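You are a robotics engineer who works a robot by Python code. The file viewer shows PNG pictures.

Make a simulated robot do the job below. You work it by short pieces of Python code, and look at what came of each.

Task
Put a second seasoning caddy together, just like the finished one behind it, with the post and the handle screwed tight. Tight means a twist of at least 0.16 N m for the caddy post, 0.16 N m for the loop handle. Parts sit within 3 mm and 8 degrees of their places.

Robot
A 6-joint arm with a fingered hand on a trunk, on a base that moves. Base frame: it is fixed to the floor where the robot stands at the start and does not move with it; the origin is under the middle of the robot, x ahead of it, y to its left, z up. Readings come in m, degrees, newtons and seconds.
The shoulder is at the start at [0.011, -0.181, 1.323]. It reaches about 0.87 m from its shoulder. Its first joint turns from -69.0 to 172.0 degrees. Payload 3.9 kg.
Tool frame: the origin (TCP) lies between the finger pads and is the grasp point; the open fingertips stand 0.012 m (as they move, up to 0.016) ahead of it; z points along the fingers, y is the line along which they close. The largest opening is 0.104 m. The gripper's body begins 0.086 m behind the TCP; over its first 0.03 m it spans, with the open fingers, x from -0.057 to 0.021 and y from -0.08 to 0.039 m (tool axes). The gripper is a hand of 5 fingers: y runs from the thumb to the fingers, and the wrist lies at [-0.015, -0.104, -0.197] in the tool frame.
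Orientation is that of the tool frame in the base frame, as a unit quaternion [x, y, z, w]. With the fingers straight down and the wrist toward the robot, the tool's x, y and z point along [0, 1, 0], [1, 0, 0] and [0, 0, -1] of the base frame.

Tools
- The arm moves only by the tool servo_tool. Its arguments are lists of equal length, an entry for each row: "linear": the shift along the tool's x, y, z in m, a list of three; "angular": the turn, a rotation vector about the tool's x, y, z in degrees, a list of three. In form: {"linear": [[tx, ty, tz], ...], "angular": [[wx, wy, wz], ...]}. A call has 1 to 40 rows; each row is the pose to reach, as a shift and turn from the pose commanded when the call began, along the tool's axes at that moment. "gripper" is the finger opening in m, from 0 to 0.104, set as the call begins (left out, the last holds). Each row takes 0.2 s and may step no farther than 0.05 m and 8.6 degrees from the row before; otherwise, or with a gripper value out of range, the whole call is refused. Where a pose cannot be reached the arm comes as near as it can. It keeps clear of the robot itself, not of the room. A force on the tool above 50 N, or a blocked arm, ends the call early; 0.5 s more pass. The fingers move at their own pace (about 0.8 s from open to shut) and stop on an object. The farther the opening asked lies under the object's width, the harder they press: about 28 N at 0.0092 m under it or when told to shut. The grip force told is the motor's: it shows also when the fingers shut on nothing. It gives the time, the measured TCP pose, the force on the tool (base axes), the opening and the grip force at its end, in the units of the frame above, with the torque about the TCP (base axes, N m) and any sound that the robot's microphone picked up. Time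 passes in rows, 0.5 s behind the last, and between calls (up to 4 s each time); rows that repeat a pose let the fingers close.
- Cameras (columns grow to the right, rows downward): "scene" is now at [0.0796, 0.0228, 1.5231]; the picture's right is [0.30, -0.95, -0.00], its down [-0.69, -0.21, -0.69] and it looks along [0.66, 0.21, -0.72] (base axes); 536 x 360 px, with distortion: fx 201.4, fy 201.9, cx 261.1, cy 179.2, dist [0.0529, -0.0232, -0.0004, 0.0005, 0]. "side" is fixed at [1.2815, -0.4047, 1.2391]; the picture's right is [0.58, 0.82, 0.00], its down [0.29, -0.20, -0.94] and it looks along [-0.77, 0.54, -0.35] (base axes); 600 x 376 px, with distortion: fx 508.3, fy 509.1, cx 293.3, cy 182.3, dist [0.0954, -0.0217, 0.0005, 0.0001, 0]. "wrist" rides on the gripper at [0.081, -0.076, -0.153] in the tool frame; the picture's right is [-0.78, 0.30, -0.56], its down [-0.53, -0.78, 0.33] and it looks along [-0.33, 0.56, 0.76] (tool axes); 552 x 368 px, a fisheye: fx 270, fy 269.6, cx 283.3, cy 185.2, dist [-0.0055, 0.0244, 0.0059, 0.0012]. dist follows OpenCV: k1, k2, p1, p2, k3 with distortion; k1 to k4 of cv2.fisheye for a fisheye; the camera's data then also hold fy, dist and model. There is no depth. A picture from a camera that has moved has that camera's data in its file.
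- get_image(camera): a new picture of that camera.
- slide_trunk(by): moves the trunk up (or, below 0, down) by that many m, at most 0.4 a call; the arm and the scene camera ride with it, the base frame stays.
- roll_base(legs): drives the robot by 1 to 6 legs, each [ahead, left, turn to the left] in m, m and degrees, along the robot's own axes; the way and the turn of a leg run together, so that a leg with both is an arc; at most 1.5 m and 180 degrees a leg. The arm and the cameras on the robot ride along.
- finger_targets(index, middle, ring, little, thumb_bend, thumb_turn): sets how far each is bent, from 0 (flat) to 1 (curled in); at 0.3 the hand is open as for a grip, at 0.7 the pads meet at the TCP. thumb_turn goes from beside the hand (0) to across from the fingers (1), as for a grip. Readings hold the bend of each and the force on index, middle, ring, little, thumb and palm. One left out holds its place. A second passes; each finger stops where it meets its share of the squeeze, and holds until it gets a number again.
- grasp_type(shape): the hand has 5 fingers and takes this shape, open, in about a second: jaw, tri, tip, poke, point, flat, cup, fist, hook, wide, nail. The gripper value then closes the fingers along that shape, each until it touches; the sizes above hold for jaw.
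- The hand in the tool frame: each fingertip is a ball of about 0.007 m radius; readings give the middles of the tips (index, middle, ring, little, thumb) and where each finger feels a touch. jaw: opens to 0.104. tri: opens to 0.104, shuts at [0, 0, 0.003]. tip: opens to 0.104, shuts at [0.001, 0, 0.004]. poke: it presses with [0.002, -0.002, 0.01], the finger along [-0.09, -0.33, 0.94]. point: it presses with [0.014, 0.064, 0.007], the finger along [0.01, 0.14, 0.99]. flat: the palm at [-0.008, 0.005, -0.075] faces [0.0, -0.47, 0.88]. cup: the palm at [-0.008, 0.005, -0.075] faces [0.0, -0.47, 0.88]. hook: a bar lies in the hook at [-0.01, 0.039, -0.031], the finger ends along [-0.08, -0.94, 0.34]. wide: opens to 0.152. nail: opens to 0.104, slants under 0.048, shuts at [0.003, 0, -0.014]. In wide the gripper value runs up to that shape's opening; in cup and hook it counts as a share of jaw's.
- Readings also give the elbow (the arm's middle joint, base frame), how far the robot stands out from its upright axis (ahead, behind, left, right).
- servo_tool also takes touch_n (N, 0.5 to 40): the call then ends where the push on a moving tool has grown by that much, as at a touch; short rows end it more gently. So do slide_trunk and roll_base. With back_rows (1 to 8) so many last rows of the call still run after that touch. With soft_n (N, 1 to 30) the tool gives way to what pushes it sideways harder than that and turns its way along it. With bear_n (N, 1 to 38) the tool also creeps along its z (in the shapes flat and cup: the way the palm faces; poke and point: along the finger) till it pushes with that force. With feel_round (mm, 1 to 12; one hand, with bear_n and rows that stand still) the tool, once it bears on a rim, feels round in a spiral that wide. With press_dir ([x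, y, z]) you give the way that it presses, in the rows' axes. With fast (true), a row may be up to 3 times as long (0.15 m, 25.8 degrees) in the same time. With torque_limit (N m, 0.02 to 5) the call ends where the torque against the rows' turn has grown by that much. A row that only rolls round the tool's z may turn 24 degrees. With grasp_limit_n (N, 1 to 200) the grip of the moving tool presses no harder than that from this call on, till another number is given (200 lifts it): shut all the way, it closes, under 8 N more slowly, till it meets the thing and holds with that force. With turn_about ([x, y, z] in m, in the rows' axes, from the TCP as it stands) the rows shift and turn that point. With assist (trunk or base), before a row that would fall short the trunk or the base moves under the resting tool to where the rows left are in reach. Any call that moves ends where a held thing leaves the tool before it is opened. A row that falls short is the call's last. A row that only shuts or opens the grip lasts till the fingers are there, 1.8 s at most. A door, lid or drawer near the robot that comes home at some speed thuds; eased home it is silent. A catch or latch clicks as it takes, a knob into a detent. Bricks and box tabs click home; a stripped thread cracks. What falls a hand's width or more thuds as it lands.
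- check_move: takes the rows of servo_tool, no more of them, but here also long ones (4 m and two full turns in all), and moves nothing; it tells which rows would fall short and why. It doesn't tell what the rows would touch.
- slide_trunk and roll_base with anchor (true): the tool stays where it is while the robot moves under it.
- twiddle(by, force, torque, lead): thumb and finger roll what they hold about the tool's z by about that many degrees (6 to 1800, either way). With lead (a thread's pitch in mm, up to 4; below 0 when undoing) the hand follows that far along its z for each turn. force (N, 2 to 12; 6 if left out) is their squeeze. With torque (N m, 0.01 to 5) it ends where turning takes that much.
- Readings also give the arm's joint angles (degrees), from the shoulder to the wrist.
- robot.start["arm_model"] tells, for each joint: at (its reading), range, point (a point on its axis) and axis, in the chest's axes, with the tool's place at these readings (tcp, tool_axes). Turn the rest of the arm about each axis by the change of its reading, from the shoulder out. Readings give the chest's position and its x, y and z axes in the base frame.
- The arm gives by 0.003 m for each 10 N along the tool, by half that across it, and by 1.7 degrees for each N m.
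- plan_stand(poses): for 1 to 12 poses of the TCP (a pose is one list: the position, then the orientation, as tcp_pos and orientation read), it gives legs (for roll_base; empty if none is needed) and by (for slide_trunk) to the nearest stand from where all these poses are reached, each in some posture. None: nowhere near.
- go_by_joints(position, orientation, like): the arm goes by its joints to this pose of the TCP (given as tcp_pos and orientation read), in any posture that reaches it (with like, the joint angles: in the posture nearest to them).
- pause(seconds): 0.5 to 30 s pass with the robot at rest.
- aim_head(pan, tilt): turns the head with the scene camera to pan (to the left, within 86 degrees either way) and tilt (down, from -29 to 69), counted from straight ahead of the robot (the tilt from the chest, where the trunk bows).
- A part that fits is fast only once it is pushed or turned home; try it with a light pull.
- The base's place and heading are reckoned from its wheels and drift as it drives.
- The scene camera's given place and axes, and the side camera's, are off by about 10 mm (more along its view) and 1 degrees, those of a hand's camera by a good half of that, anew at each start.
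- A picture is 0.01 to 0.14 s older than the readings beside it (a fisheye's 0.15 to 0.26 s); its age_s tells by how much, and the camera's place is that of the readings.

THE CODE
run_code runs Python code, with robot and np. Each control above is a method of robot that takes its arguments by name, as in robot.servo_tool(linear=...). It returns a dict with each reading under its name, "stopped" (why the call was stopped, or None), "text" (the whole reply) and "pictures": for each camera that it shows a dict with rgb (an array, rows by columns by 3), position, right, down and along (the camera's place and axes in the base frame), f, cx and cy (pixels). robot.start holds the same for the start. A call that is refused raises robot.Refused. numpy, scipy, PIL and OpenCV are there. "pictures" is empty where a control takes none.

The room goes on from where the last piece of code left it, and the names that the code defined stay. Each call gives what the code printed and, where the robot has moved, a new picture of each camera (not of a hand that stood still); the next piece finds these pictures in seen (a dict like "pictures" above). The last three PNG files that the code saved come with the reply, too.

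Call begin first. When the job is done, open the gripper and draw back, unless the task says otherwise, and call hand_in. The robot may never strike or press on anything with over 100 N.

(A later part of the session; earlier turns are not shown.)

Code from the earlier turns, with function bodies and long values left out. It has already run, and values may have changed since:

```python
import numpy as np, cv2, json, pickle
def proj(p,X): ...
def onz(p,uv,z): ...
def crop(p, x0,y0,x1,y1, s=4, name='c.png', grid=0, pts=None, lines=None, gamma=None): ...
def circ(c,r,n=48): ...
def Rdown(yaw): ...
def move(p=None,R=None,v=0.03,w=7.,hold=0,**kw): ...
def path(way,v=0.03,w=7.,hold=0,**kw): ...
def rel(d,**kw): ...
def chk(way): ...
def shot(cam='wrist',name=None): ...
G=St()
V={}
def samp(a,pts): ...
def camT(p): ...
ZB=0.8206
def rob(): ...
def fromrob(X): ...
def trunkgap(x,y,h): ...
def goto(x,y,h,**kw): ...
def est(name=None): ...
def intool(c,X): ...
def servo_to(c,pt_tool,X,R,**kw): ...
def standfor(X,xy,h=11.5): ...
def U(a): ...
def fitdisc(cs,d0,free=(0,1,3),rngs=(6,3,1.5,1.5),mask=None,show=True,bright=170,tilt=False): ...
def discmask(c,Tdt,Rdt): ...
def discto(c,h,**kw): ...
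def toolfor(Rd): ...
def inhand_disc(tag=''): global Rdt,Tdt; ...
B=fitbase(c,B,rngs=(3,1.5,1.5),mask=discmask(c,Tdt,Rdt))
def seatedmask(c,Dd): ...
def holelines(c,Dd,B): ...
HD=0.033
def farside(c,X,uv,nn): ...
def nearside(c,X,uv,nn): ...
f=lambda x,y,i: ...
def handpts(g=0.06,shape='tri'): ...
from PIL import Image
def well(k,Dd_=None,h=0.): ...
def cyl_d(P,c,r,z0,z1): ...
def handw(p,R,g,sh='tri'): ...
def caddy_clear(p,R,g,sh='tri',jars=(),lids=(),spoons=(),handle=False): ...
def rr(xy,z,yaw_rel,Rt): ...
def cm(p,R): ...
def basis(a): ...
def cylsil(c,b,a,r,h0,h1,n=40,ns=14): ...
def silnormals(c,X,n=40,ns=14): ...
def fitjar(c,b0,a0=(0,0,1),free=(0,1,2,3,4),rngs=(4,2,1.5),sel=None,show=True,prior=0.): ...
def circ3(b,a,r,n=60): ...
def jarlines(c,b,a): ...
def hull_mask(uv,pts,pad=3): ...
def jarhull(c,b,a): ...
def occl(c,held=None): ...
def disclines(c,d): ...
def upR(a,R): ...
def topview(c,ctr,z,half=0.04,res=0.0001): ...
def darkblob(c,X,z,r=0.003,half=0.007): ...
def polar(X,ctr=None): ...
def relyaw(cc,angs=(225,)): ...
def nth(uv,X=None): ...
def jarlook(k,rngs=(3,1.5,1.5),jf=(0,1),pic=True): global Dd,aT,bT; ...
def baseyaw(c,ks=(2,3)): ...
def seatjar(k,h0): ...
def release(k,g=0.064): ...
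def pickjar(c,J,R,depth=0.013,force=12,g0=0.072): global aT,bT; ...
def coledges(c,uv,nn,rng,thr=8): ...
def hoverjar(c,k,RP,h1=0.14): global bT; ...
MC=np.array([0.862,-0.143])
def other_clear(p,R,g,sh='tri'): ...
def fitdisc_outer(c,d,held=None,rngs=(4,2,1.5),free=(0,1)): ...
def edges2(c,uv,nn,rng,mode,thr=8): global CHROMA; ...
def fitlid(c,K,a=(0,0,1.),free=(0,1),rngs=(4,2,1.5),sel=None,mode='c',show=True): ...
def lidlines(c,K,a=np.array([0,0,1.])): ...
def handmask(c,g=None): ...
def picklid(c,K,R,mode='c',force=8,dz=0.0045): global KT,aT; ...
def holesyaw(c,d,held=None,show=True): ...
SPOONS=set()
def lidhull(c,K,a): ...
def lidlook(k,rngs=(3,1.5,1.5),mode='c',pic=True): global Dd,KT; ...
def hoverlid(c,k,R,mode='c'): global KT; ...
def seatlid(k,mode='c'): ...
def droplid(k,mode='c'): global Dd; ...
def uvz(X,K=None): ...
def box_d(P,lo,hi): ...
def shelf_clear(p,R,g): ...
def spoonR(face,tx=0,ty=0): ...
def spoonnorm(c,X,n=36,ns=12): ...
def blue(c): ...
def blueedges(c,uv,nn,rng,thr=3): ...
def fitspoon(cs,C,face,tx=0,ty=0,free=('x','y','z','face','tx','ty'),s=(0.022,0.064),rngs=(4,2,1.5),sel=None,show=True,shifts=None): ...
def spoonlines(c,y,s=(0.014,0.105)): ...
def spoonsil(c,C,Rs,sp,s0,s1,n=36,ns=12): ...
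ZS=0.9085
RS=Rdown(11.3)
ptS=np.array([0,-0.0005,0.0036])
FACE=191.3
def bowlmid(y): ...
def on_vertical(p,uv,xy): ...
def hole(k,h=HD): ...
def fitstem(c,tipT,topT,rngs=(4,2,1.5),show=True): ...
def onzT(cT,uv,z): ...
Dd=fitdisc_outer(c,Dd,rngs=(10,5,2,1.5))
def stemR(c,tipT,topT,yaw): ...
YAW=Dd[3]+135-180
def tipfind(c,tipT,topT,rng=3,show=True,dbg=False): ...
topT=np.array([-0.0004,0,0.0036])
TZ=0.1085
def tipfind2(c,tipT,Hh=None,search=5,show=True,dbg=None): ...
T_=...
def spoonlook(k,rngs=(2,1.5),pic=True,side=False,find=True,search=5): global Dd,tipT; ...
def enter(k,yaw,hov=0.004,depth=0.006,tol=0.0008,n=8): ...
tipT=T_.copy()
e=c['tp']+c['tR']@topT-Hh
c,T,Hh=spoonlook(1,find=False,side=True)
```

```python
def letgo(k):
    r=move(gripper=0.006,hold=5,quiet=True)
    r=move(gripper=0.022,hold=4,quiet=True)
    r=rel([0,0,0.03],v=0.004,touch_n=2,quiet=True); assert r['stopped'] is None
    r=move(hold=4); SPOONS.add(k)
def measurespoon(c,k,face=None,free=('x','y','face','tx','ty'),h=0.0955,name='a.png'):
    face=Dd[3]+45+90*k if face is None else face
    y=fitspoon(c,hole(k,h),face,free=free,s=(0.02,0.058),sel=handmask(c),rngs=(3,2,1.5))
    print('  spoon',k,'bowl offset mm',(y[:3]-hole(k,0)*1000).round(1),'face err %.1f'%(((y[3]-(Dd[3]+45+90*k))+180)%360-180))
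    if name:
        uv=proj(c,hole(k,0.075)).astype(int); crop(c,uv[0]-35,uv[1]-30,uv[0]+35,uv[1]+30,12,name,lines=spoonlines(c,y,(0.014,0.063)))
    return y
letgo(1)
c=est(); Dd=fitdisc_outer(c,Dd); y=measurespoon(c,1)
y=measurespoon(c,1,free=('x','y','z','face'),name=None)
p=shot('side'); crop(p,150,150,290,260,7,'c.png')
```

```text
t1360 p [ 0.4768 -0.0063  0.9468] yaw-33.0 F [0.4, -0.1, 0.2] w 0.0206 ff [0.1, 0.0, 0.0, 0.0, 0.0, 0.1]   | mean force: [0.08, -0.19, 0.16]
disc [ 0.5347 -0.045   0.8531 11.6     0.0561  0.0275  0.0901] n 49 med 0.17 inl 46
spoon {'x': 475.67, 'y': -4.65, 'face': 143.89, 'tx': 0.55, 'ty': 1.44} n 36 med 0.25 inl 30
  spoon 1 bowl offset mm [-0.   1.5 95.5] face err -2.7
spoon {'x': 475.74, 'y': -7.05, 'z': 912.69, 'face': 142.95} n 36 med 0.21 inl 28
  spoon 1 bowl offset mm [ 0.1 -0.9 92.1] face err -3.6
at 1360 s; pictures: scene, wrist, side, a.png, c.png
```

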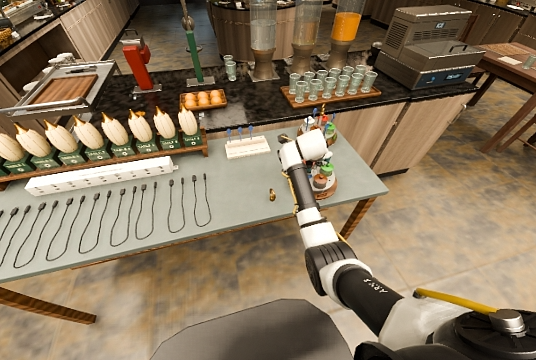

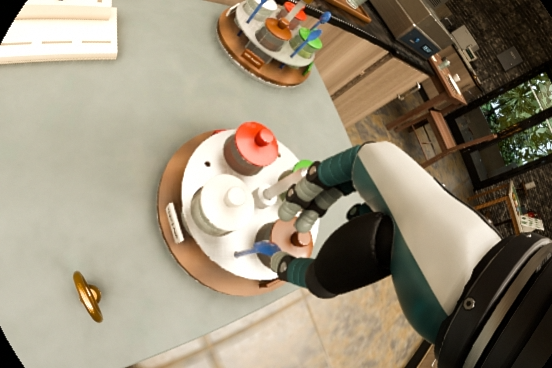

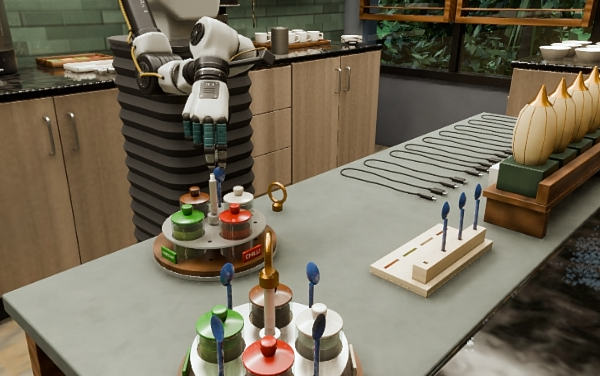

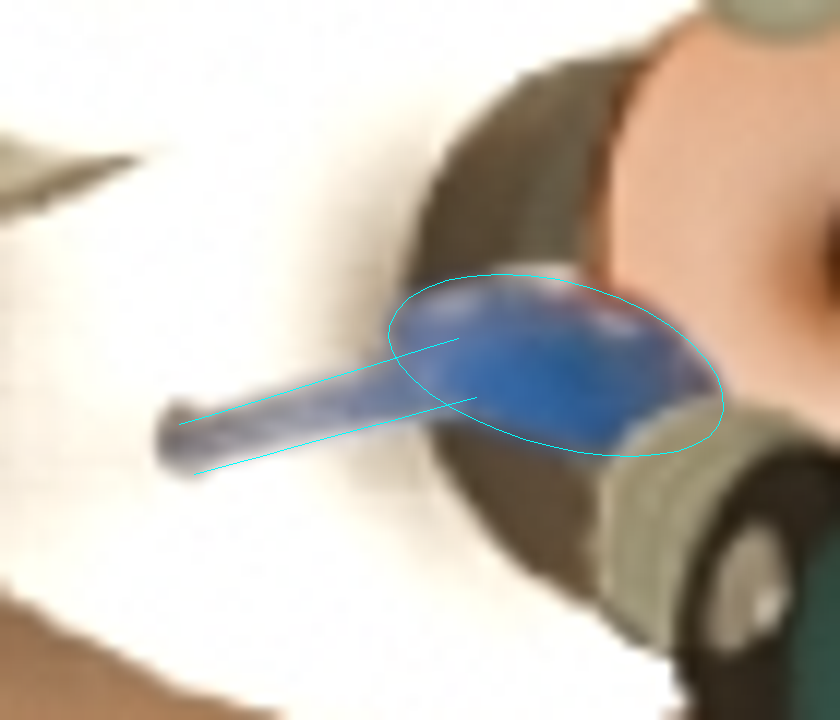

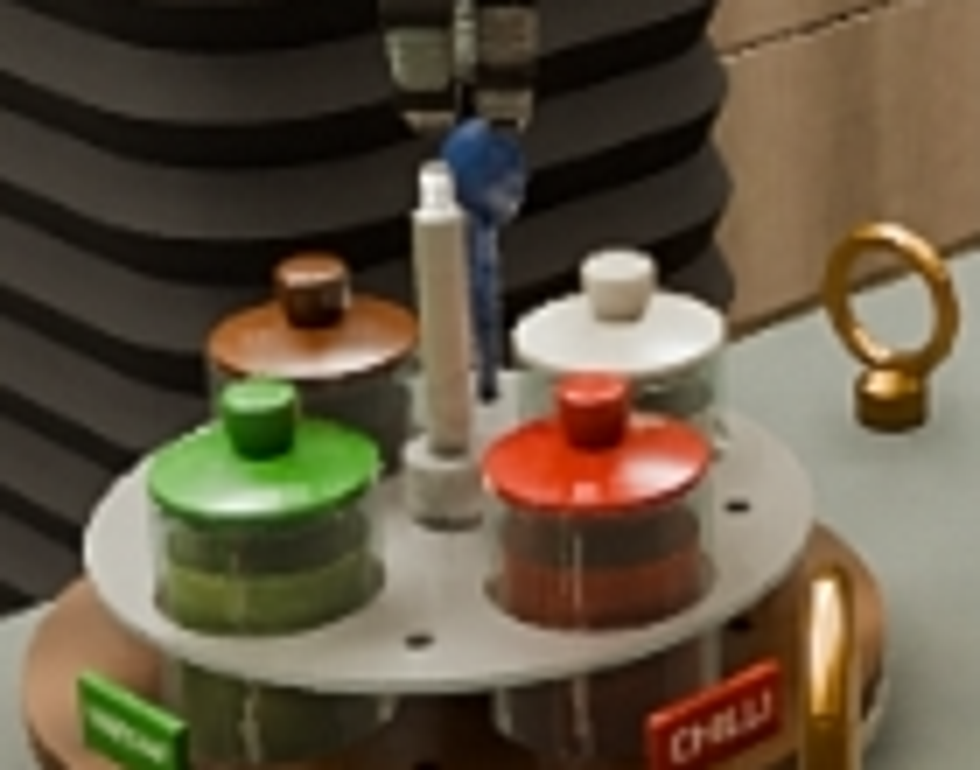

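```python
RM=Rdown(-45); cpos=np.array(camT(c)['position'])
pm=np.r_[MC,0]-RM@cpos; pm[2]=1.035
path([(np.r_[G.p[:2],1.06],G.R),(fromrob([0.52,-0.36,1.06]),RM)],v=0.02,quiet=True,gripper=0.024)
st=standfor(pm,(0.60,-0.34),11.5); print(st,trunkgap(*st))
goto(*st)
print(chk([(np.r_[pm[:2],1.06],RM),(pm,RM)]),other_clear(pm,RM,0.024))
r=path([(np.r_[pm[:2],1.06],RM),(pm,RM)],v=0.015,hold=5)
c=est(); V['modeltop']=c
im,tp_=topview(c,MC,ZB+0.096,0.1,0.0002); Image.fromarray(im).save('a.png')
```

```text
(np.float64(0.19896386875013228), np.float64(-0.04948127434151592), 11.5) 0.04932117277492598
roll t1366 p [ 0.7807 -0.2978  1.0587] yaw-45.8 F [-0.1, 0.2, 0.2] w 0.023 ff [0.0, 0.0, 0.0, 0.1, 0.1, 0.1]  
  base [0.2105, -0.0468, 11.1] q [32.2, 7.5, 0.0, 98.0, -23.8, -105.2, 42.7]
(np.float64(0.0), np.float64(13.0), array([ 42.,   3.,   0.,  75., -27., -93.,  47.])) {'mbase': 183, 'mbody': 89, 'mhandle': 76, 'base': 314}
 t1368 p [ 0.8548 -0.2628  1.0362] yaw-45.3 F [-0.5, 0.0, -0.7] w 0.023 ff [0.0, 0.1, 0.0, 0.0, 0.0, 0.2]   | mean force: [-0.16, -0.16, -0.16]
at 1369 s; pictures: scene, wrist, side, a.png
```

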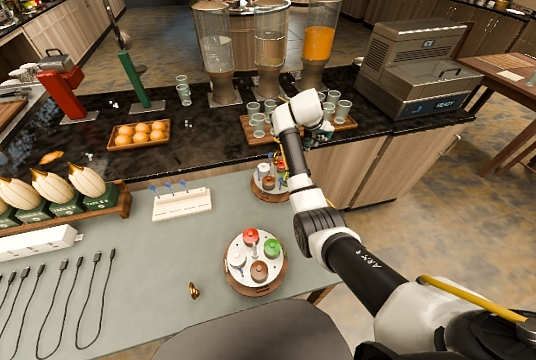

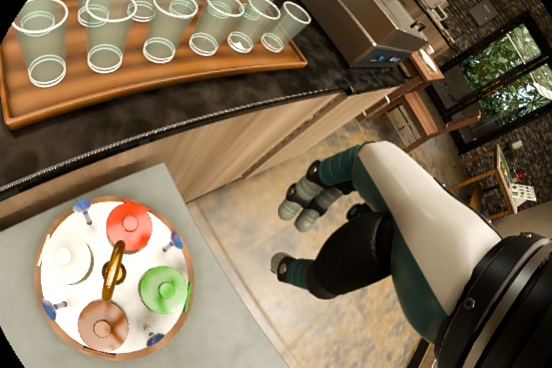

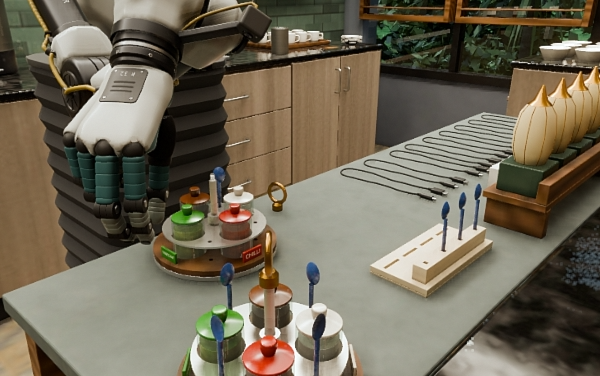

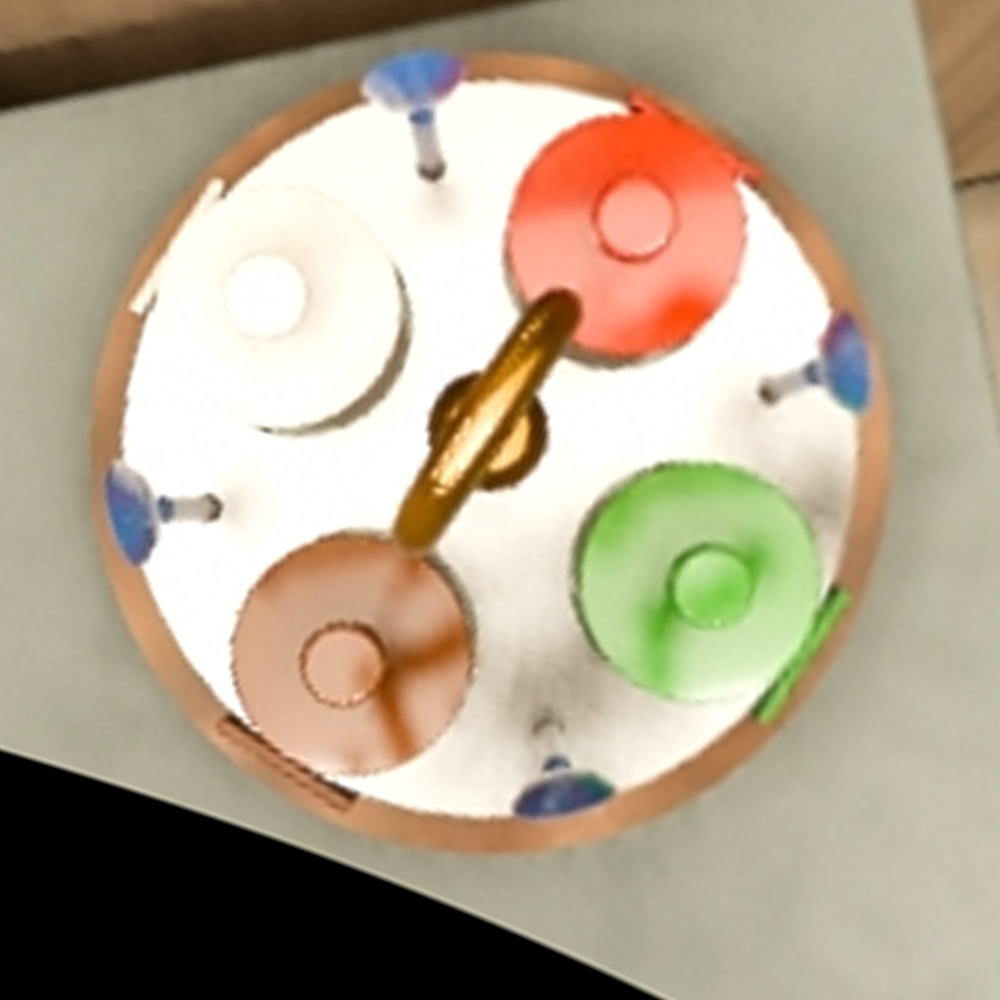

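```python
RACK=[np.array([0.8268,0.171]),]; RACK=[RACK[0]+i*0.0552*U(101.3)[:2] for i in range(4)]
def gorack(i):
    path([(np.r_[G.p[:2],1.06],G.R),(fromrob([0.50,-0.30,1.06]),Rdown(11))],v=0.022,quiet=True,gripper=0.024)
    st=standfor(np.r_[RACK[i],0],(0.652,-0.26),11.5); o,h=rob()
    if trunkgap(o[0],o[1],h)<0.08: goto(*(o[:2]-0.06*U(11.5)[:2]),h)
    goto(st[0]-0.05,st[1]-0.01,11.5); goto(*st)
    r=path([(np.r_[RACK[i]-0.03*U(11.3)[:2],1.0],RS),(np.r_[RACK[i]-0.004*U(11.3)[:2],0.955],RS)],v=0.018,hold=5)
    c=est(); y=fitspoon(c,np.r_[RACK[i],ZS],FACE,0,0,free=('x','y'),sel=handmask(c),rngs=(12,6,3,1.5))
    y=fitspoon(c,y[:3]/1000,FACE,0,0,free=('x','y','face'),sel=handmask(c),rngs=(2,1.5))
    crop(c,190,185,320,290,8,'a.png',lines=spoonlines(c,y,(0.014,0.068)))
    return c,y
c,y=gorack(1)
```

```text
roll t1373 p [ 0.6985 -0.2583  1.0596] yaw11.0 F [0.0, -0.5, 0.6] w 0.023 ff [0.0, 0.0, 0.0, 0.0, 0.0, 0.0]  
  base [0.1462, -0.057, 10.8] q [24.6, 18.0, 0.0, 114.6, 17.6, -100.9, 7.3]
roll t1376 p [0.6298 0.1421 1.0564] yaw11.3 F [-0.3, -0.1, 0.2] w 0.023 ff [0.0, 0.0, 0.0, 0.0, 0.0, 0.1]  
  base [0.077, 0.3414, 11.4] q [24.6, 18.3, 0.0, 114.5, 17.9, -100.7, 7.4]
roll t1378 p [0.6814 0.1548 1.0574] yaw11.5 F [0.3, 0.1, 0.1] w 0.023 ff [0.0, 0.1, 0.1, 0.0, 0.0, 0.0]  
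  base [0.1255, 0.3549, 11.6] q [24.6, 18.2, 0.0, 114.4, 17.8, -100.7, 7.3]
 t1381 p [0.8104 0.2247 0.9573] yaw11.5 F [0.3, 0.8, -0.6] w 0.023 ff [0.0, 0.1, 0.0, 0.0, 0.0, 0.0]   | mean force: [0.08, 0.16, -0.14]
spoon {'x': 816.29, 'y': 231.06} n 38 med 0.43 inl 22
spoon {'x': 816.12, 'y': 231.12, 'face': 193.05} n 34 med 0.38 inl 22
at 1381 s; pictures: scene, wrist, side, a.png
```

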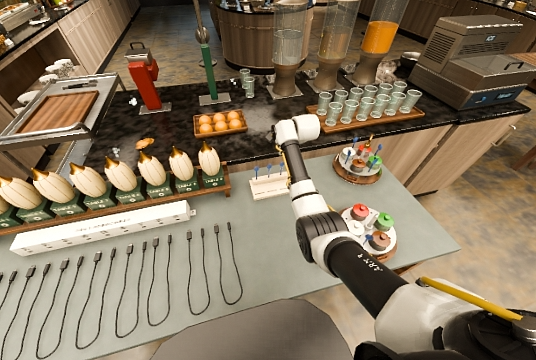

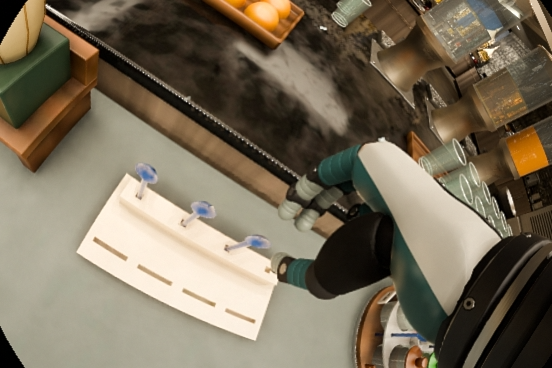

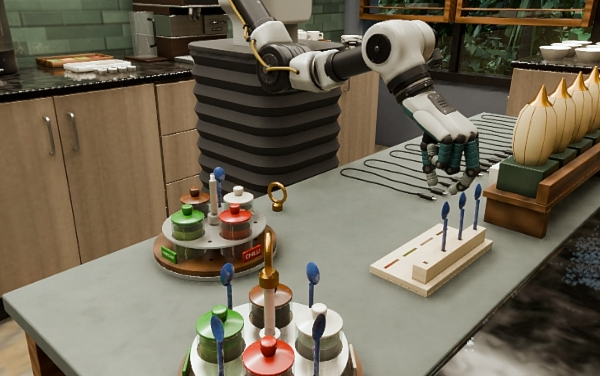

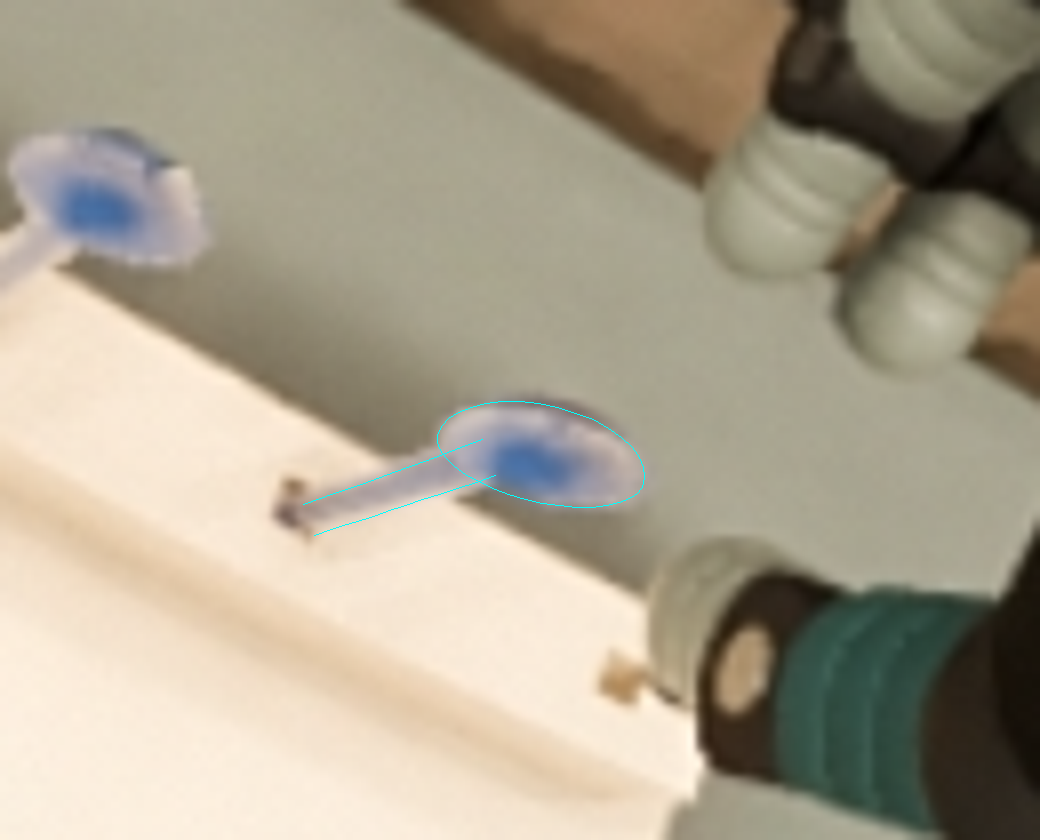

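```python
def pickspoon(c,y):
    global tipT,topT
    r=servo_to(c,ptS,bowlmid(y)+[0,0,0.028],RS,v=0.005,hold=4,gripper=0.024)
    c=est(); y=fitspoon(c,y[:3]/1000,FACE,0,0,free=('x','y'),sel=handmask(c),rngs=(2,1.5))
    r=servo_to(c,ptS,bowlmid(y)+[0,0,0.024],RS,v=0.004,hold=1)
    r=rel([0,0,-0.024],v=0.003,touch_n=1.5,hold=1,quiet=True); assert r['stopped'] is None; move(hold=4,quiet=True)
    c=est(); y=fitspoon(c,y[:3]/1000,FACE,0,0,free=('x','y'),sel=handmask(c),rngs=(2,1.5))
    e=intool(c,bowlmid(y))-ptS; print('offset',(e*1000).round(1)); assert np.linalg.norm(e)<0.0035
    crop(c,225,185,335,285,7,'b.png',lines=spoonlines(c,y,(0.014,0.068)))
    rel(G.R@e,hold=3,quiet=True)
    r=move(gripper=0.012,hold=4,grasp_limit_n=4,quiet=True)
    r=move(gripper=0.0,hold=8,grasp_limit_n=4); 
    r=move(gripper=0.0,hold=8,grasp_limit_n=8); print(r['fingertips']); assert min(r['finger forces'][0],r['finger forces'][1])>1
    r=rel([0,0,0.012],v=0.002,touch_n=3,hold=0,quiet=True); assert r['stopped'] is None
    r=rel([0,0,0.04],v=0.004,touch_n=3,hold=1); assert r['stopped'] is None
    r=path([(np.r_[G.p[:2],1.0],RS),(np.r_[fromrob([0.52,-0.30,0])[:2],1.08],RS)],v=0.015,hold=3)
    c=est(); topT=np.array([-0.0004,0,0.0036]); tipT,x=tipfind2(c,np.array([0,0,TZ]),None,search=7)
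    crop(c,215,215,315,280,10,'a.png',lines=[proj(camT(c),circ3(tipT,tipT-topT,0.0022))])
    return c
c=pickspoon(c,y)
```

```text
spoon {'x': 817.49, 'y': 232.36} n 34 med 0.40 inl 19
spoon {'x': 818.18, 'y': 230.1} n 32 med 0.20 inl 28
offset [ 1.2  0.6 -0.3]
 t1392 p [0.8176 0.2319 0.9104] yaw11.2 F [0.5, 0.0, 0.2] w 0.0005 ff [2.3, 2.2, 0.1, 0.0, 3.9, 0.1]   | mean force: [0.06, -0.04, 0.05]
 t1394 p [0.8176 0.2319 0.9104] yaw11.2 F [-0.4, 1.6, -0.1] w 0.0001 ff [3.9, 4.5, 0.1, 0.0, 7.1, 0.0]   | mean force: [-0.1, 0.01, -0.15]
[[0.0087, 0.0062, 0.0032], [-0.0087, 0.0074, 0.0039], [-0.0257, -0.0047, -0.0654], [-0.0381, -0.0048, -0.0702], [0.0004, -0.0074, 0.0031]]
 t1398 p [0.817  0.2317 0.9639] yaw11.2 F [0.3, 0.1, -0.3] w 0.0001 ff [4.0, 3.8, 0.1, 0.1, 6.7, 0.0]  
 t1401 p [0.694  0.1658 1.0811] yaw11.2 F [0.4, 0.3, -1.3] w 0.0001 ff [4.5, 3.8, 0.0, 0.0, 7.0, 0.0]   | mean force: [-0.3, 0.01, -0.16]
tip px [231.4 256.4] hole shift [0. 0.] tipT [  0.9  -0.7 108.5] rms 19.1 stem [131. 136. 141.] bg [192. 187. 167.]
at 1401 s; pictures: scene, wrist, side, b.png, a.png
```

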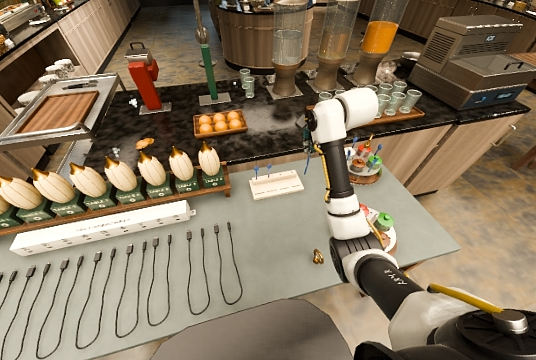

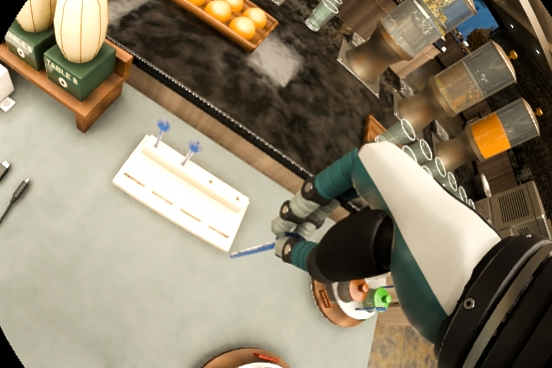

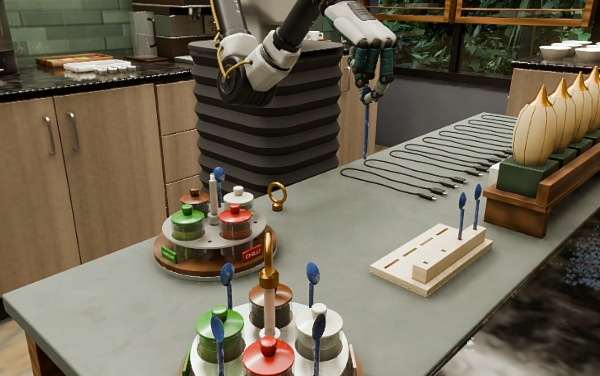

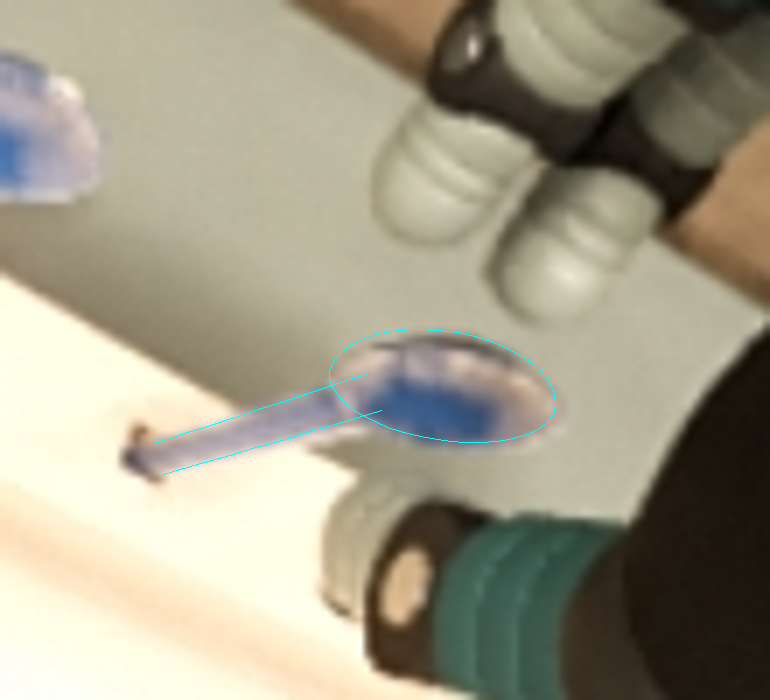

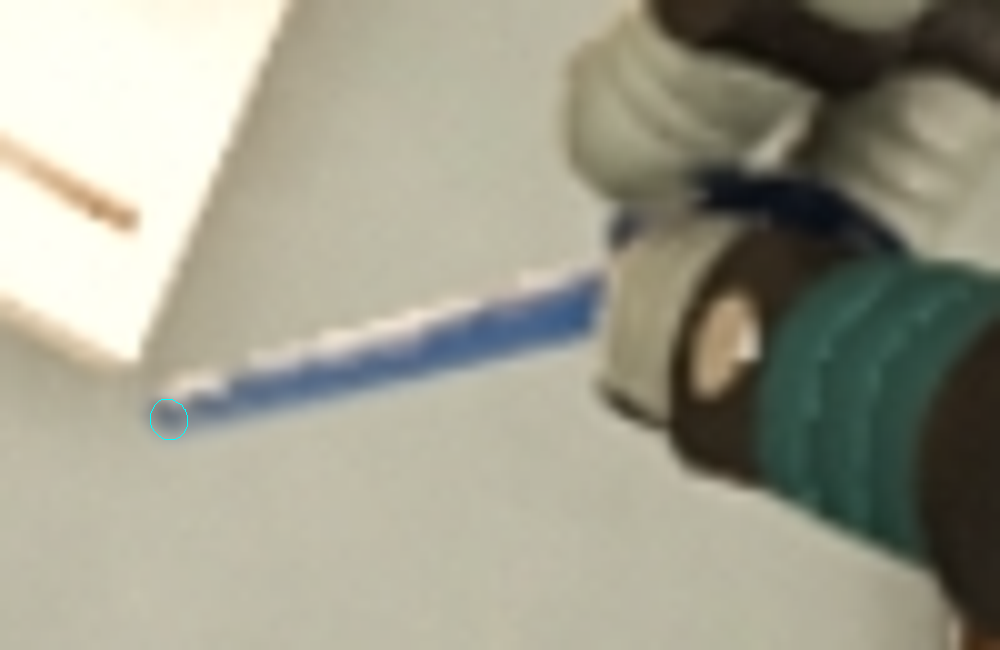

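```python
def gohole(k,yaw,xy,h):
    global Dd,tipT
    st=standfor(hole(k),xy,h); print(np.round(st,3),round(trunkgap(*st),3))
    o,h0=rob()
    if trunkgap(o[0],o[1],h0)<0.08: goto(*(o[:2]-0.08*U(11.5)[:2]),h0)
    goto(*st); RP=Rdown(yaw); out=0.012*U(Dd[3]+45+90*k)[:2]
    way=[(np.r_[hole(k)[:2]+out,1.08],RP),(np.r_[hole(k)[:2]+out,1.05],RP)]; print(chk(way+[(hole(k,0.095),RP)]))
    r=path(way,v=0.012,w=5,hold=5)
    c=est(); Dd=fitdisc_outer(c,Dd,rngs=(10,5,2,1.5)); holesyaw(c,Dd)
    crop(c,60,110,340,368,3,'b.png',lines=[proj(c,circ(Dd[:3],Dd[6]))])
    return c,RP
def lowerto(c,k,RP):
    r=servo_to(c,tipT,hole(k,HD+0.08),RP,v=0.008,hold=1)
    r=rel([0,0,-0.064],v=0.008,touch_n=2,hold=1); move(hold=3,quiet=True)
    return spoonlook(k,rngs=(5,3,1.5),search=7,side=True)
TZ=0.1072; tipT=onz(camT(c),proj(camT(c),tipT),TZ)
YAW=Dd[3]+225-180
c,RP=gohole(2,YAW,(0.53,-0.33),11.5)
```

```text
[-0.089  0.114 11.5  ] 0.299
roll t1403 p [0.6136 0.1497 1.0823] yaw11.2 F [-1.2, 0.3, 0.5] w 0.0001 ff [4.7, 3.8, 0.0, 0.0, 7.0, 0.1]  
  base [0.0461, 0.3347, 11.5] q [30.0, 14.9, 0.0, 111.7, 14.9, -103.8, 5.6]
roll t1406 p [ 0.4779 -0.078   1.0806] yaw11.2 F [0.2, -0.2, -0.2] w 0.0001 ff [3.2, 2.6, 0.1, 0.0, 4.7, 0.0]  
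  base [-0.0911, 0.1078, 11.4] q [30.0, 15.0, 0.0, 111.7, 14.9, -103.8, 5.6]
(np.float64(0.1), np.float64(14.0), array([ 26.,  26.,   0.,  82.,  51., -83., -46.]))
 t1409 p [ 0.489  -0.1131  1.0499] yaw56.5 F [0.5, 0.2, -0.3] w 0.0001 ff [2.8, 2.7, 0.1, 0.0, 4.8, 0.1]   | mean force: [0.13, 0.02, -0.1]
disc [ 0.5343 -0.0444  0.8531 11.6     0.0561  0.0275  0.0901] n 55 med 0.10 inl 52
holes [(2, (70.5, 236.96))]
at 1409 s; pictures: scene, wrist, side, b.png
```

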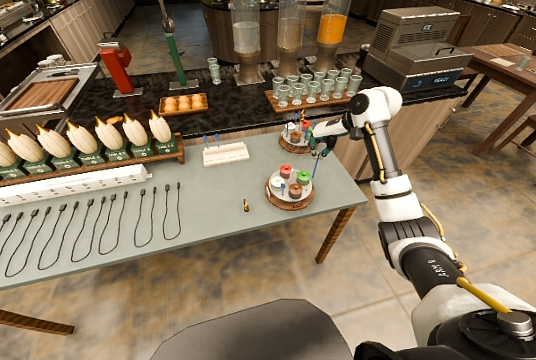

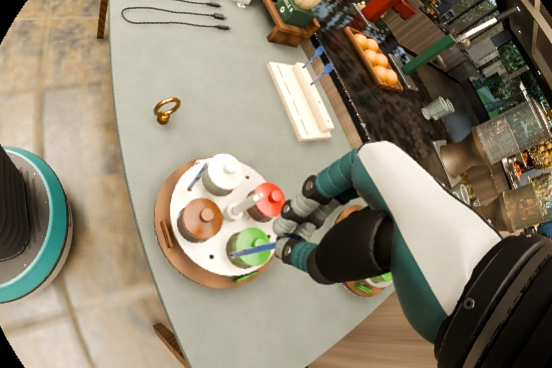

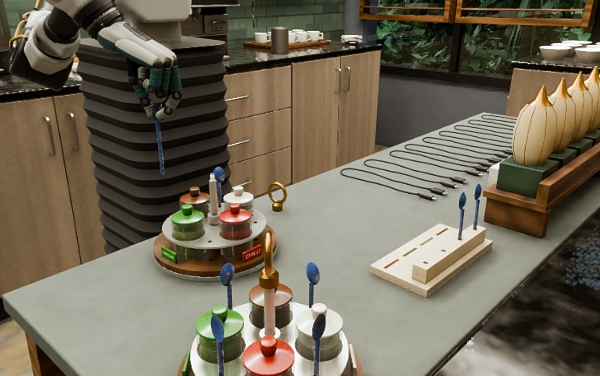

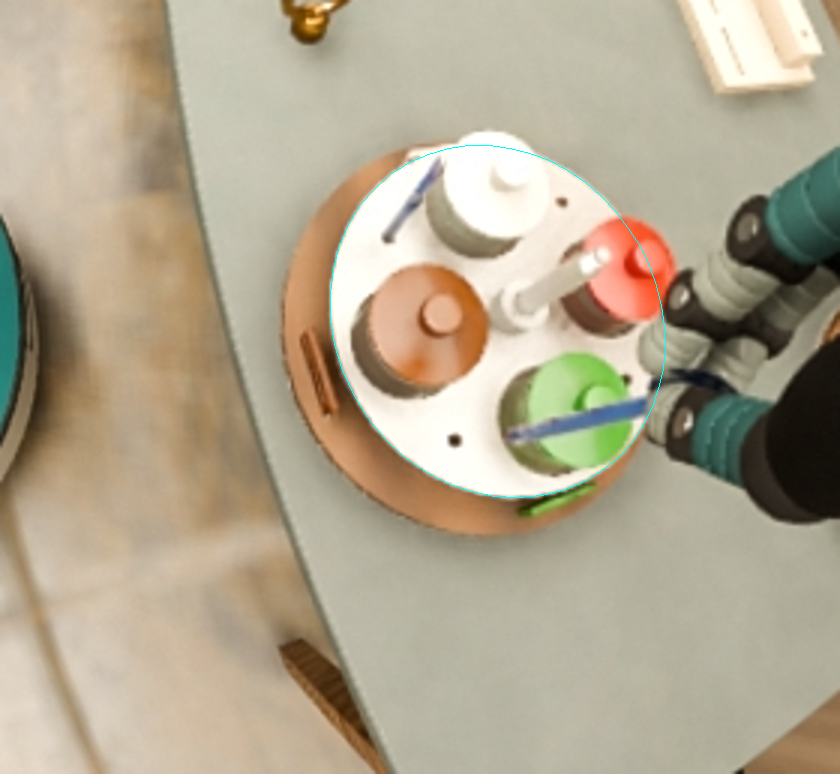

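```python
tipT=onz(camT(c),(230.5,255.2),TZ)
c,T,Hh=lowerto(c,2,RP); print(G.last['finger forces'],G.last['fingertips'])
crop(c,250,215,320,270,13,'b.png')
```

```text
t1413 p [ 0.4964 -0.1063  0.9751] yaw56.5 F [-0.9, -0.3, -0.3] w 0.0001 ff [3.4, 4.1, 0.0, 0.0, 6.5, 0.1]  
t1414.3 tipT [ 5.  -1.6] tip - hole mm [-3.4 -0.3 14.7] tilt deg [-3.08  0.81]
[3.4, 4.1, 0.0, 0.0, 6.5, 0.0] [[0.0096, 0.0059, 0.004], [-0.0091, 0.0062, 0.0039], [-0.0257, -0.0047, -0.0654], [-0.0381, -0.0048, -0.0702], [-0.0004, -0.0071, 0.0029]]
at 1414 s; pictures: scene, wrist, side, a.png, c.png, b.png
```

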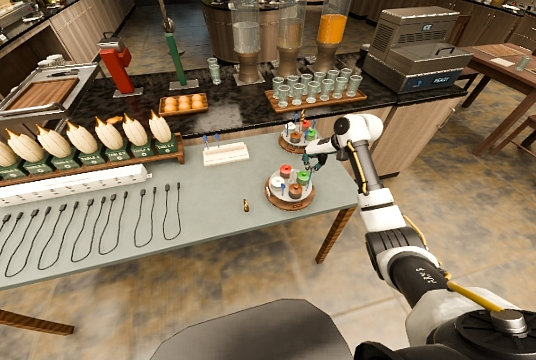

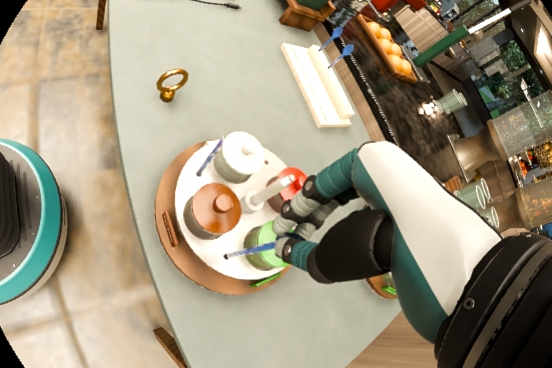

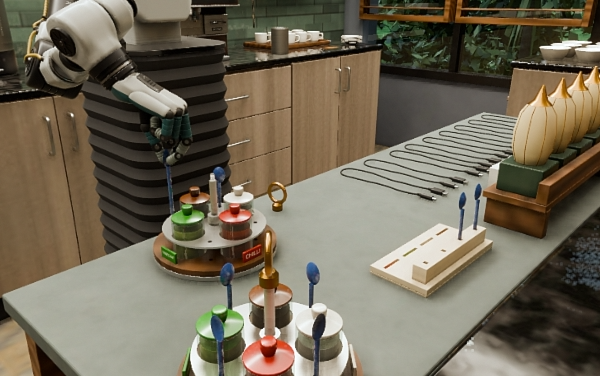

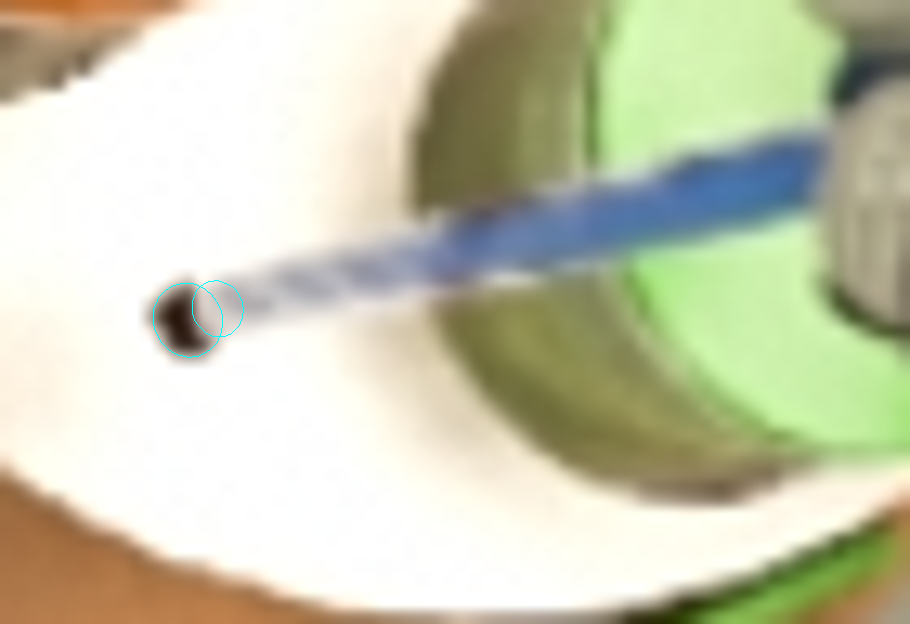

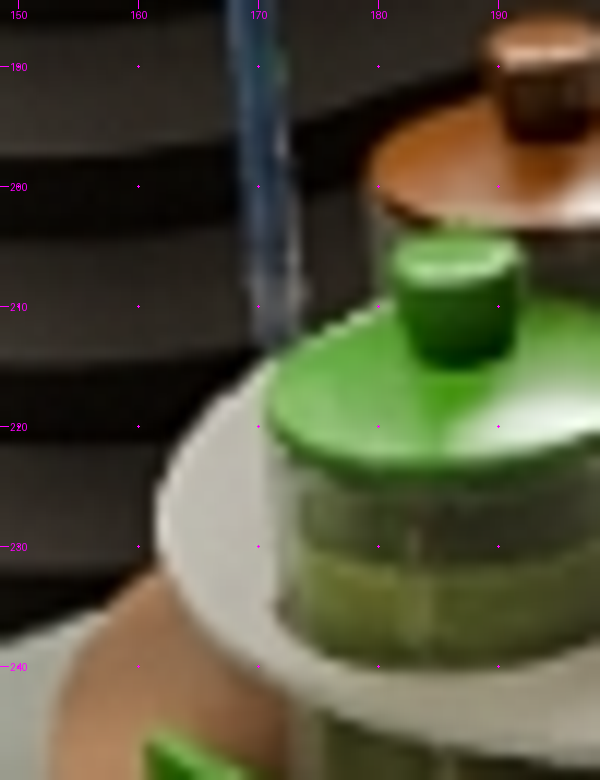

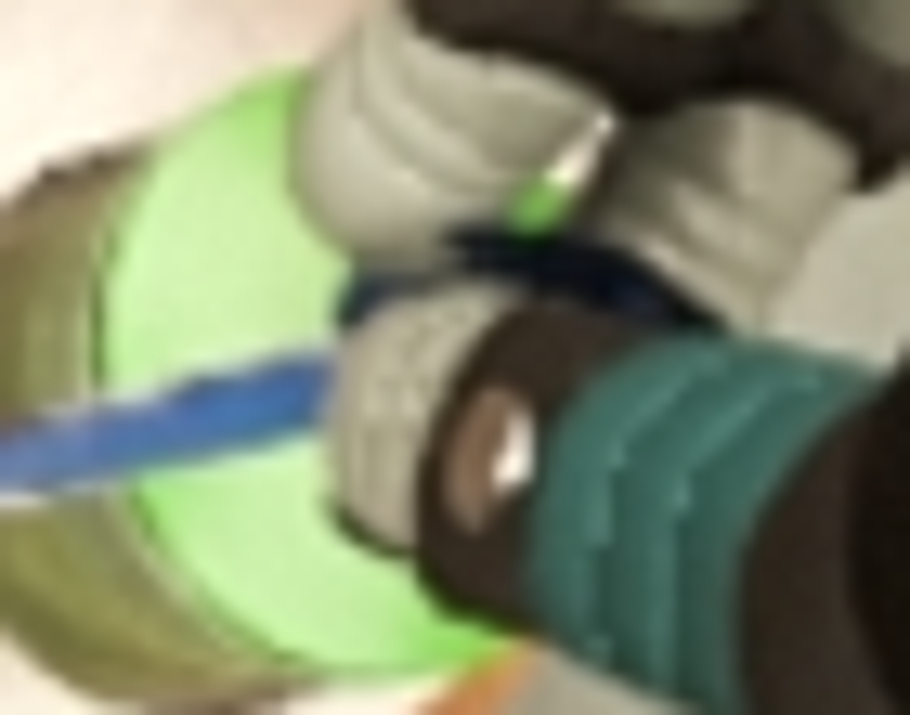

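```python
def topfind(c,tipT,topT,yfix=0.0008,s=(0.24,0.42)):
    cT=camT(c); im=c['rgb'].astype(float); ss=np.linspace(*s,8)
    def score(x):
        top=np.array([x,yfix,0.0036]); P=top+ss[:,None]*(tipT-top); uv=proj(cT,P); t=uv[-1]-uv[0]; t/=np.linalg.norm(t); n=np.array([-t[1],t[0]])
        w=(0.0023*270/np.linalg.norm(P-cT['position'],axis=1))[:,None]; g=lambda o:np.linalg.norm(samp(im,uv+(o+0.6)*n)-samp(im,uv+(o-0.6)*n),axis=1)
        bl=np.mean(samp(im,uv)@[-1,0,1.]); return np.mean(np.sqrt(g(w)*g(-w)))*max(1,bl+20)**0.5
    xs=np.arange(-0.007,0.0071,0.0002); sc=[score(x) for x in xs]; return np.array([xs[int(np.argmax(sc))],yfix,0.0036])
print(topfind(V['sp_air'],np.array([0.0003,-0.0008,0.1085]),topT))
topT=topfind(c,tipT,topT); print(topT)
r=enter(2,YAW,depth=0.008)
c,T,Hh=spoonlook(2,find=False)
```

```text
[-0.0022  0.0008  0.0036]
[-0.003   0.0008  0.0036]
t1414.3 tipT [ 5.1 -1.4] tip - hole mm [-3.4 -0.1 14.7] tilt deg [-4.51  1.34]
t1415.8 tipT [ 5.3 -1.4] tip - hole mm [-1.   0.1  6.4] tilt deg [0.14 0.43]
t1416.5 tipT [ 5.3 -1.4] tip - hole mm [0.5 0.7 3. ] tilt deg [0.07 0.43]
t1417.2 tipT [ 5.1 -1.1] tip - hole mm [ 0.3 -0.5  3.9] tilt deg [0.21 0.36]
 t1419 p [ 0.4933 -0.1044  0.9529] yaw56.9 F [-0.4, 0.5, 0.3] w 0.0009 ff [3.1, 5.1, 0.0, 0.0, 7.3, 0.0]   | mean force: [0.14, -0.36, 0.36]
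t1419.0 tipT [ 5.1 -1.1] tip - hole mm [ 1.9 -0.8 -8.1] tilt deg [0.34 0.43]
at 1419 s; pictures: scene, wrist, side, b.png, a.png
```

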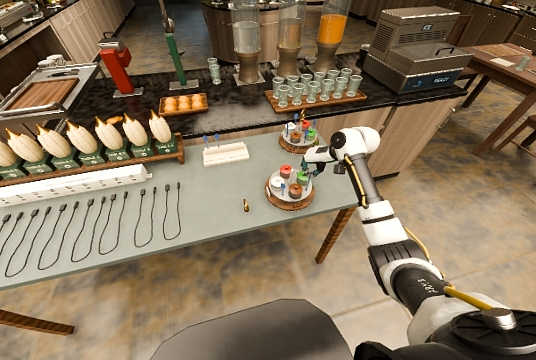

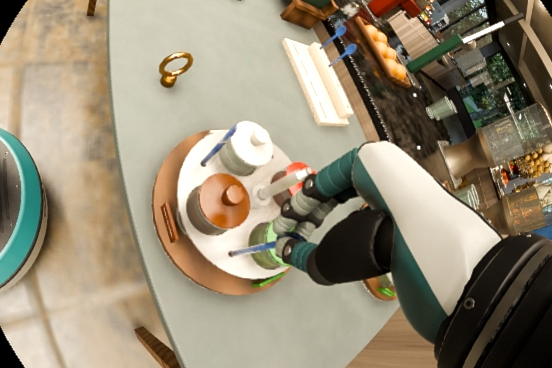

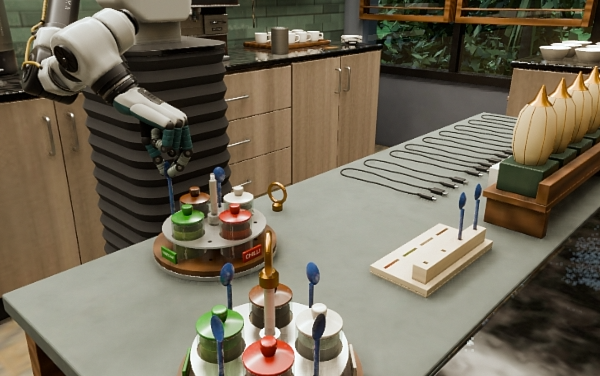

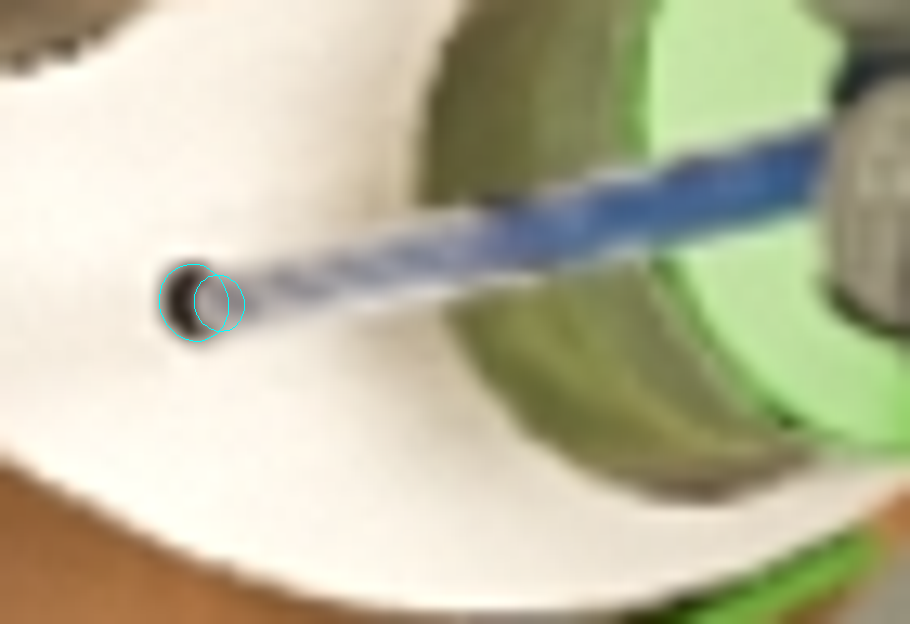

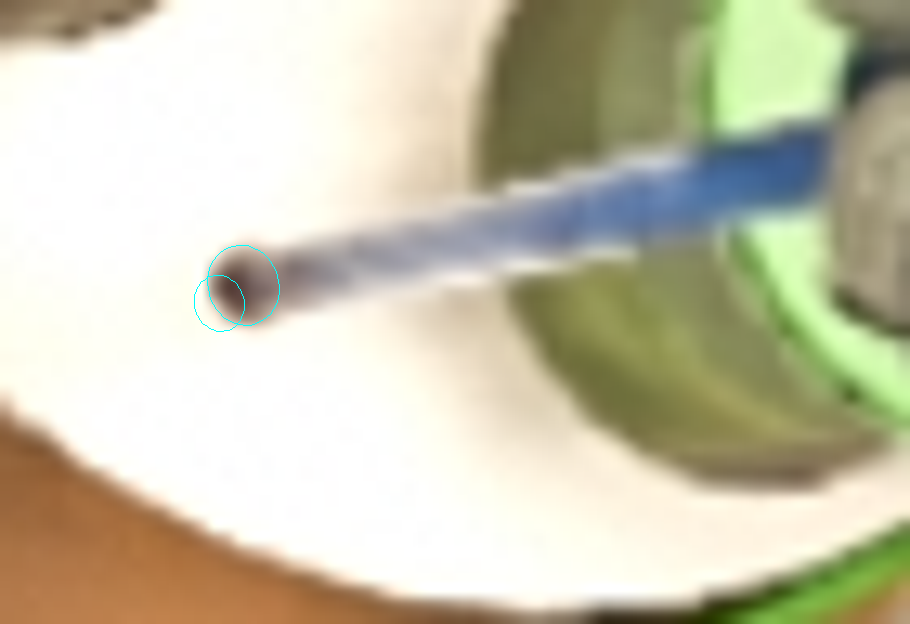

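```python
topT=np.array([-0.0018,0.0004,0.0036])
def sink(k):
    for dz in (0.008,0.008):
        c,T,Hh=spoonlook(k,find=False,pic=False); e=c['tp']+c['tR']@topT-Hh; print('  pinch-hole',(e*1000).round(1))
        r=rel([-0.8*e[0],-0.8*e[1],-dz],v=0.002,touch_n=1.5,hold=2,quiet=True)
        if r['stopped']: print(r['stopped']); break
    else:
        c,T,Hh=spoonlook(k,find=False,pic=False); e=c['tp']+c['tR']@topT-Hh; print('  pinch-hole',(e*1000).round(1))
        rel([-0.6*e[0],-0.6*e[1],0],hold=1,quiet=True)
        r=rel([0,0,0.089-HD-e[2]],v=0.001,touch_n=1.5,hold=1)
    r=move(hold=3,quiet=True)
    c,T,Hh=spoonlook(k,find=False); P=c['tp']+c['tR']@topT; print('pinch rel hole',((P-Hh)*1000).round(1),'pinch h %.1f'%((P[2]-ZB)*1000))
    return c,P[2]-ZB
c,hp=sink(2)
p=shot('side'); crop(p,140,170,230,280,8,'c.png')
```

```text
t1419.0 tipT [ 5.1 -1.1] tip - hole mm [ 1.8 -0.8 -8.1] tilt deg [1.01 0.25]
  pinch-hole [-0.  -1.2 95.8]
t1420.6 tipT [ 5.1 -1.1] tip - hole mm [  1.6   1.  -14.7] tilt deg [0.96 0.24]
  pinch-hole [-0.1  0.5 89.1]
t1422.2 tipT [ 5.1 -1.1] tip - hole mm [  1.   -0.2 -22.7] tilt deg [0.99 0.23]
  pinch-hole [-0.8 -0.7 81.1]
!! err 0.0058 0.1
 t1428 p [ 0.4932 -0.1024  0.9168] yaw56.9 F [-0.4, 0.1, 0.5] w 0.0 ff [3.3, 4.1, 0.0, 0.0, 6.5, 0.0] STOP:stopped in row 24: the force on the tool changed by as much  
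t1429.0 tipT [ 5.1 -1.1] tip - hole mm [  2.    0.5 -44.3] tilt deg [1.04 0.24]
pinch rel hole [ 0.1  0.1 59.5] pinch h 92.5
at 1429 s; pictures: scene, wrist, side, a.png, c.png
```

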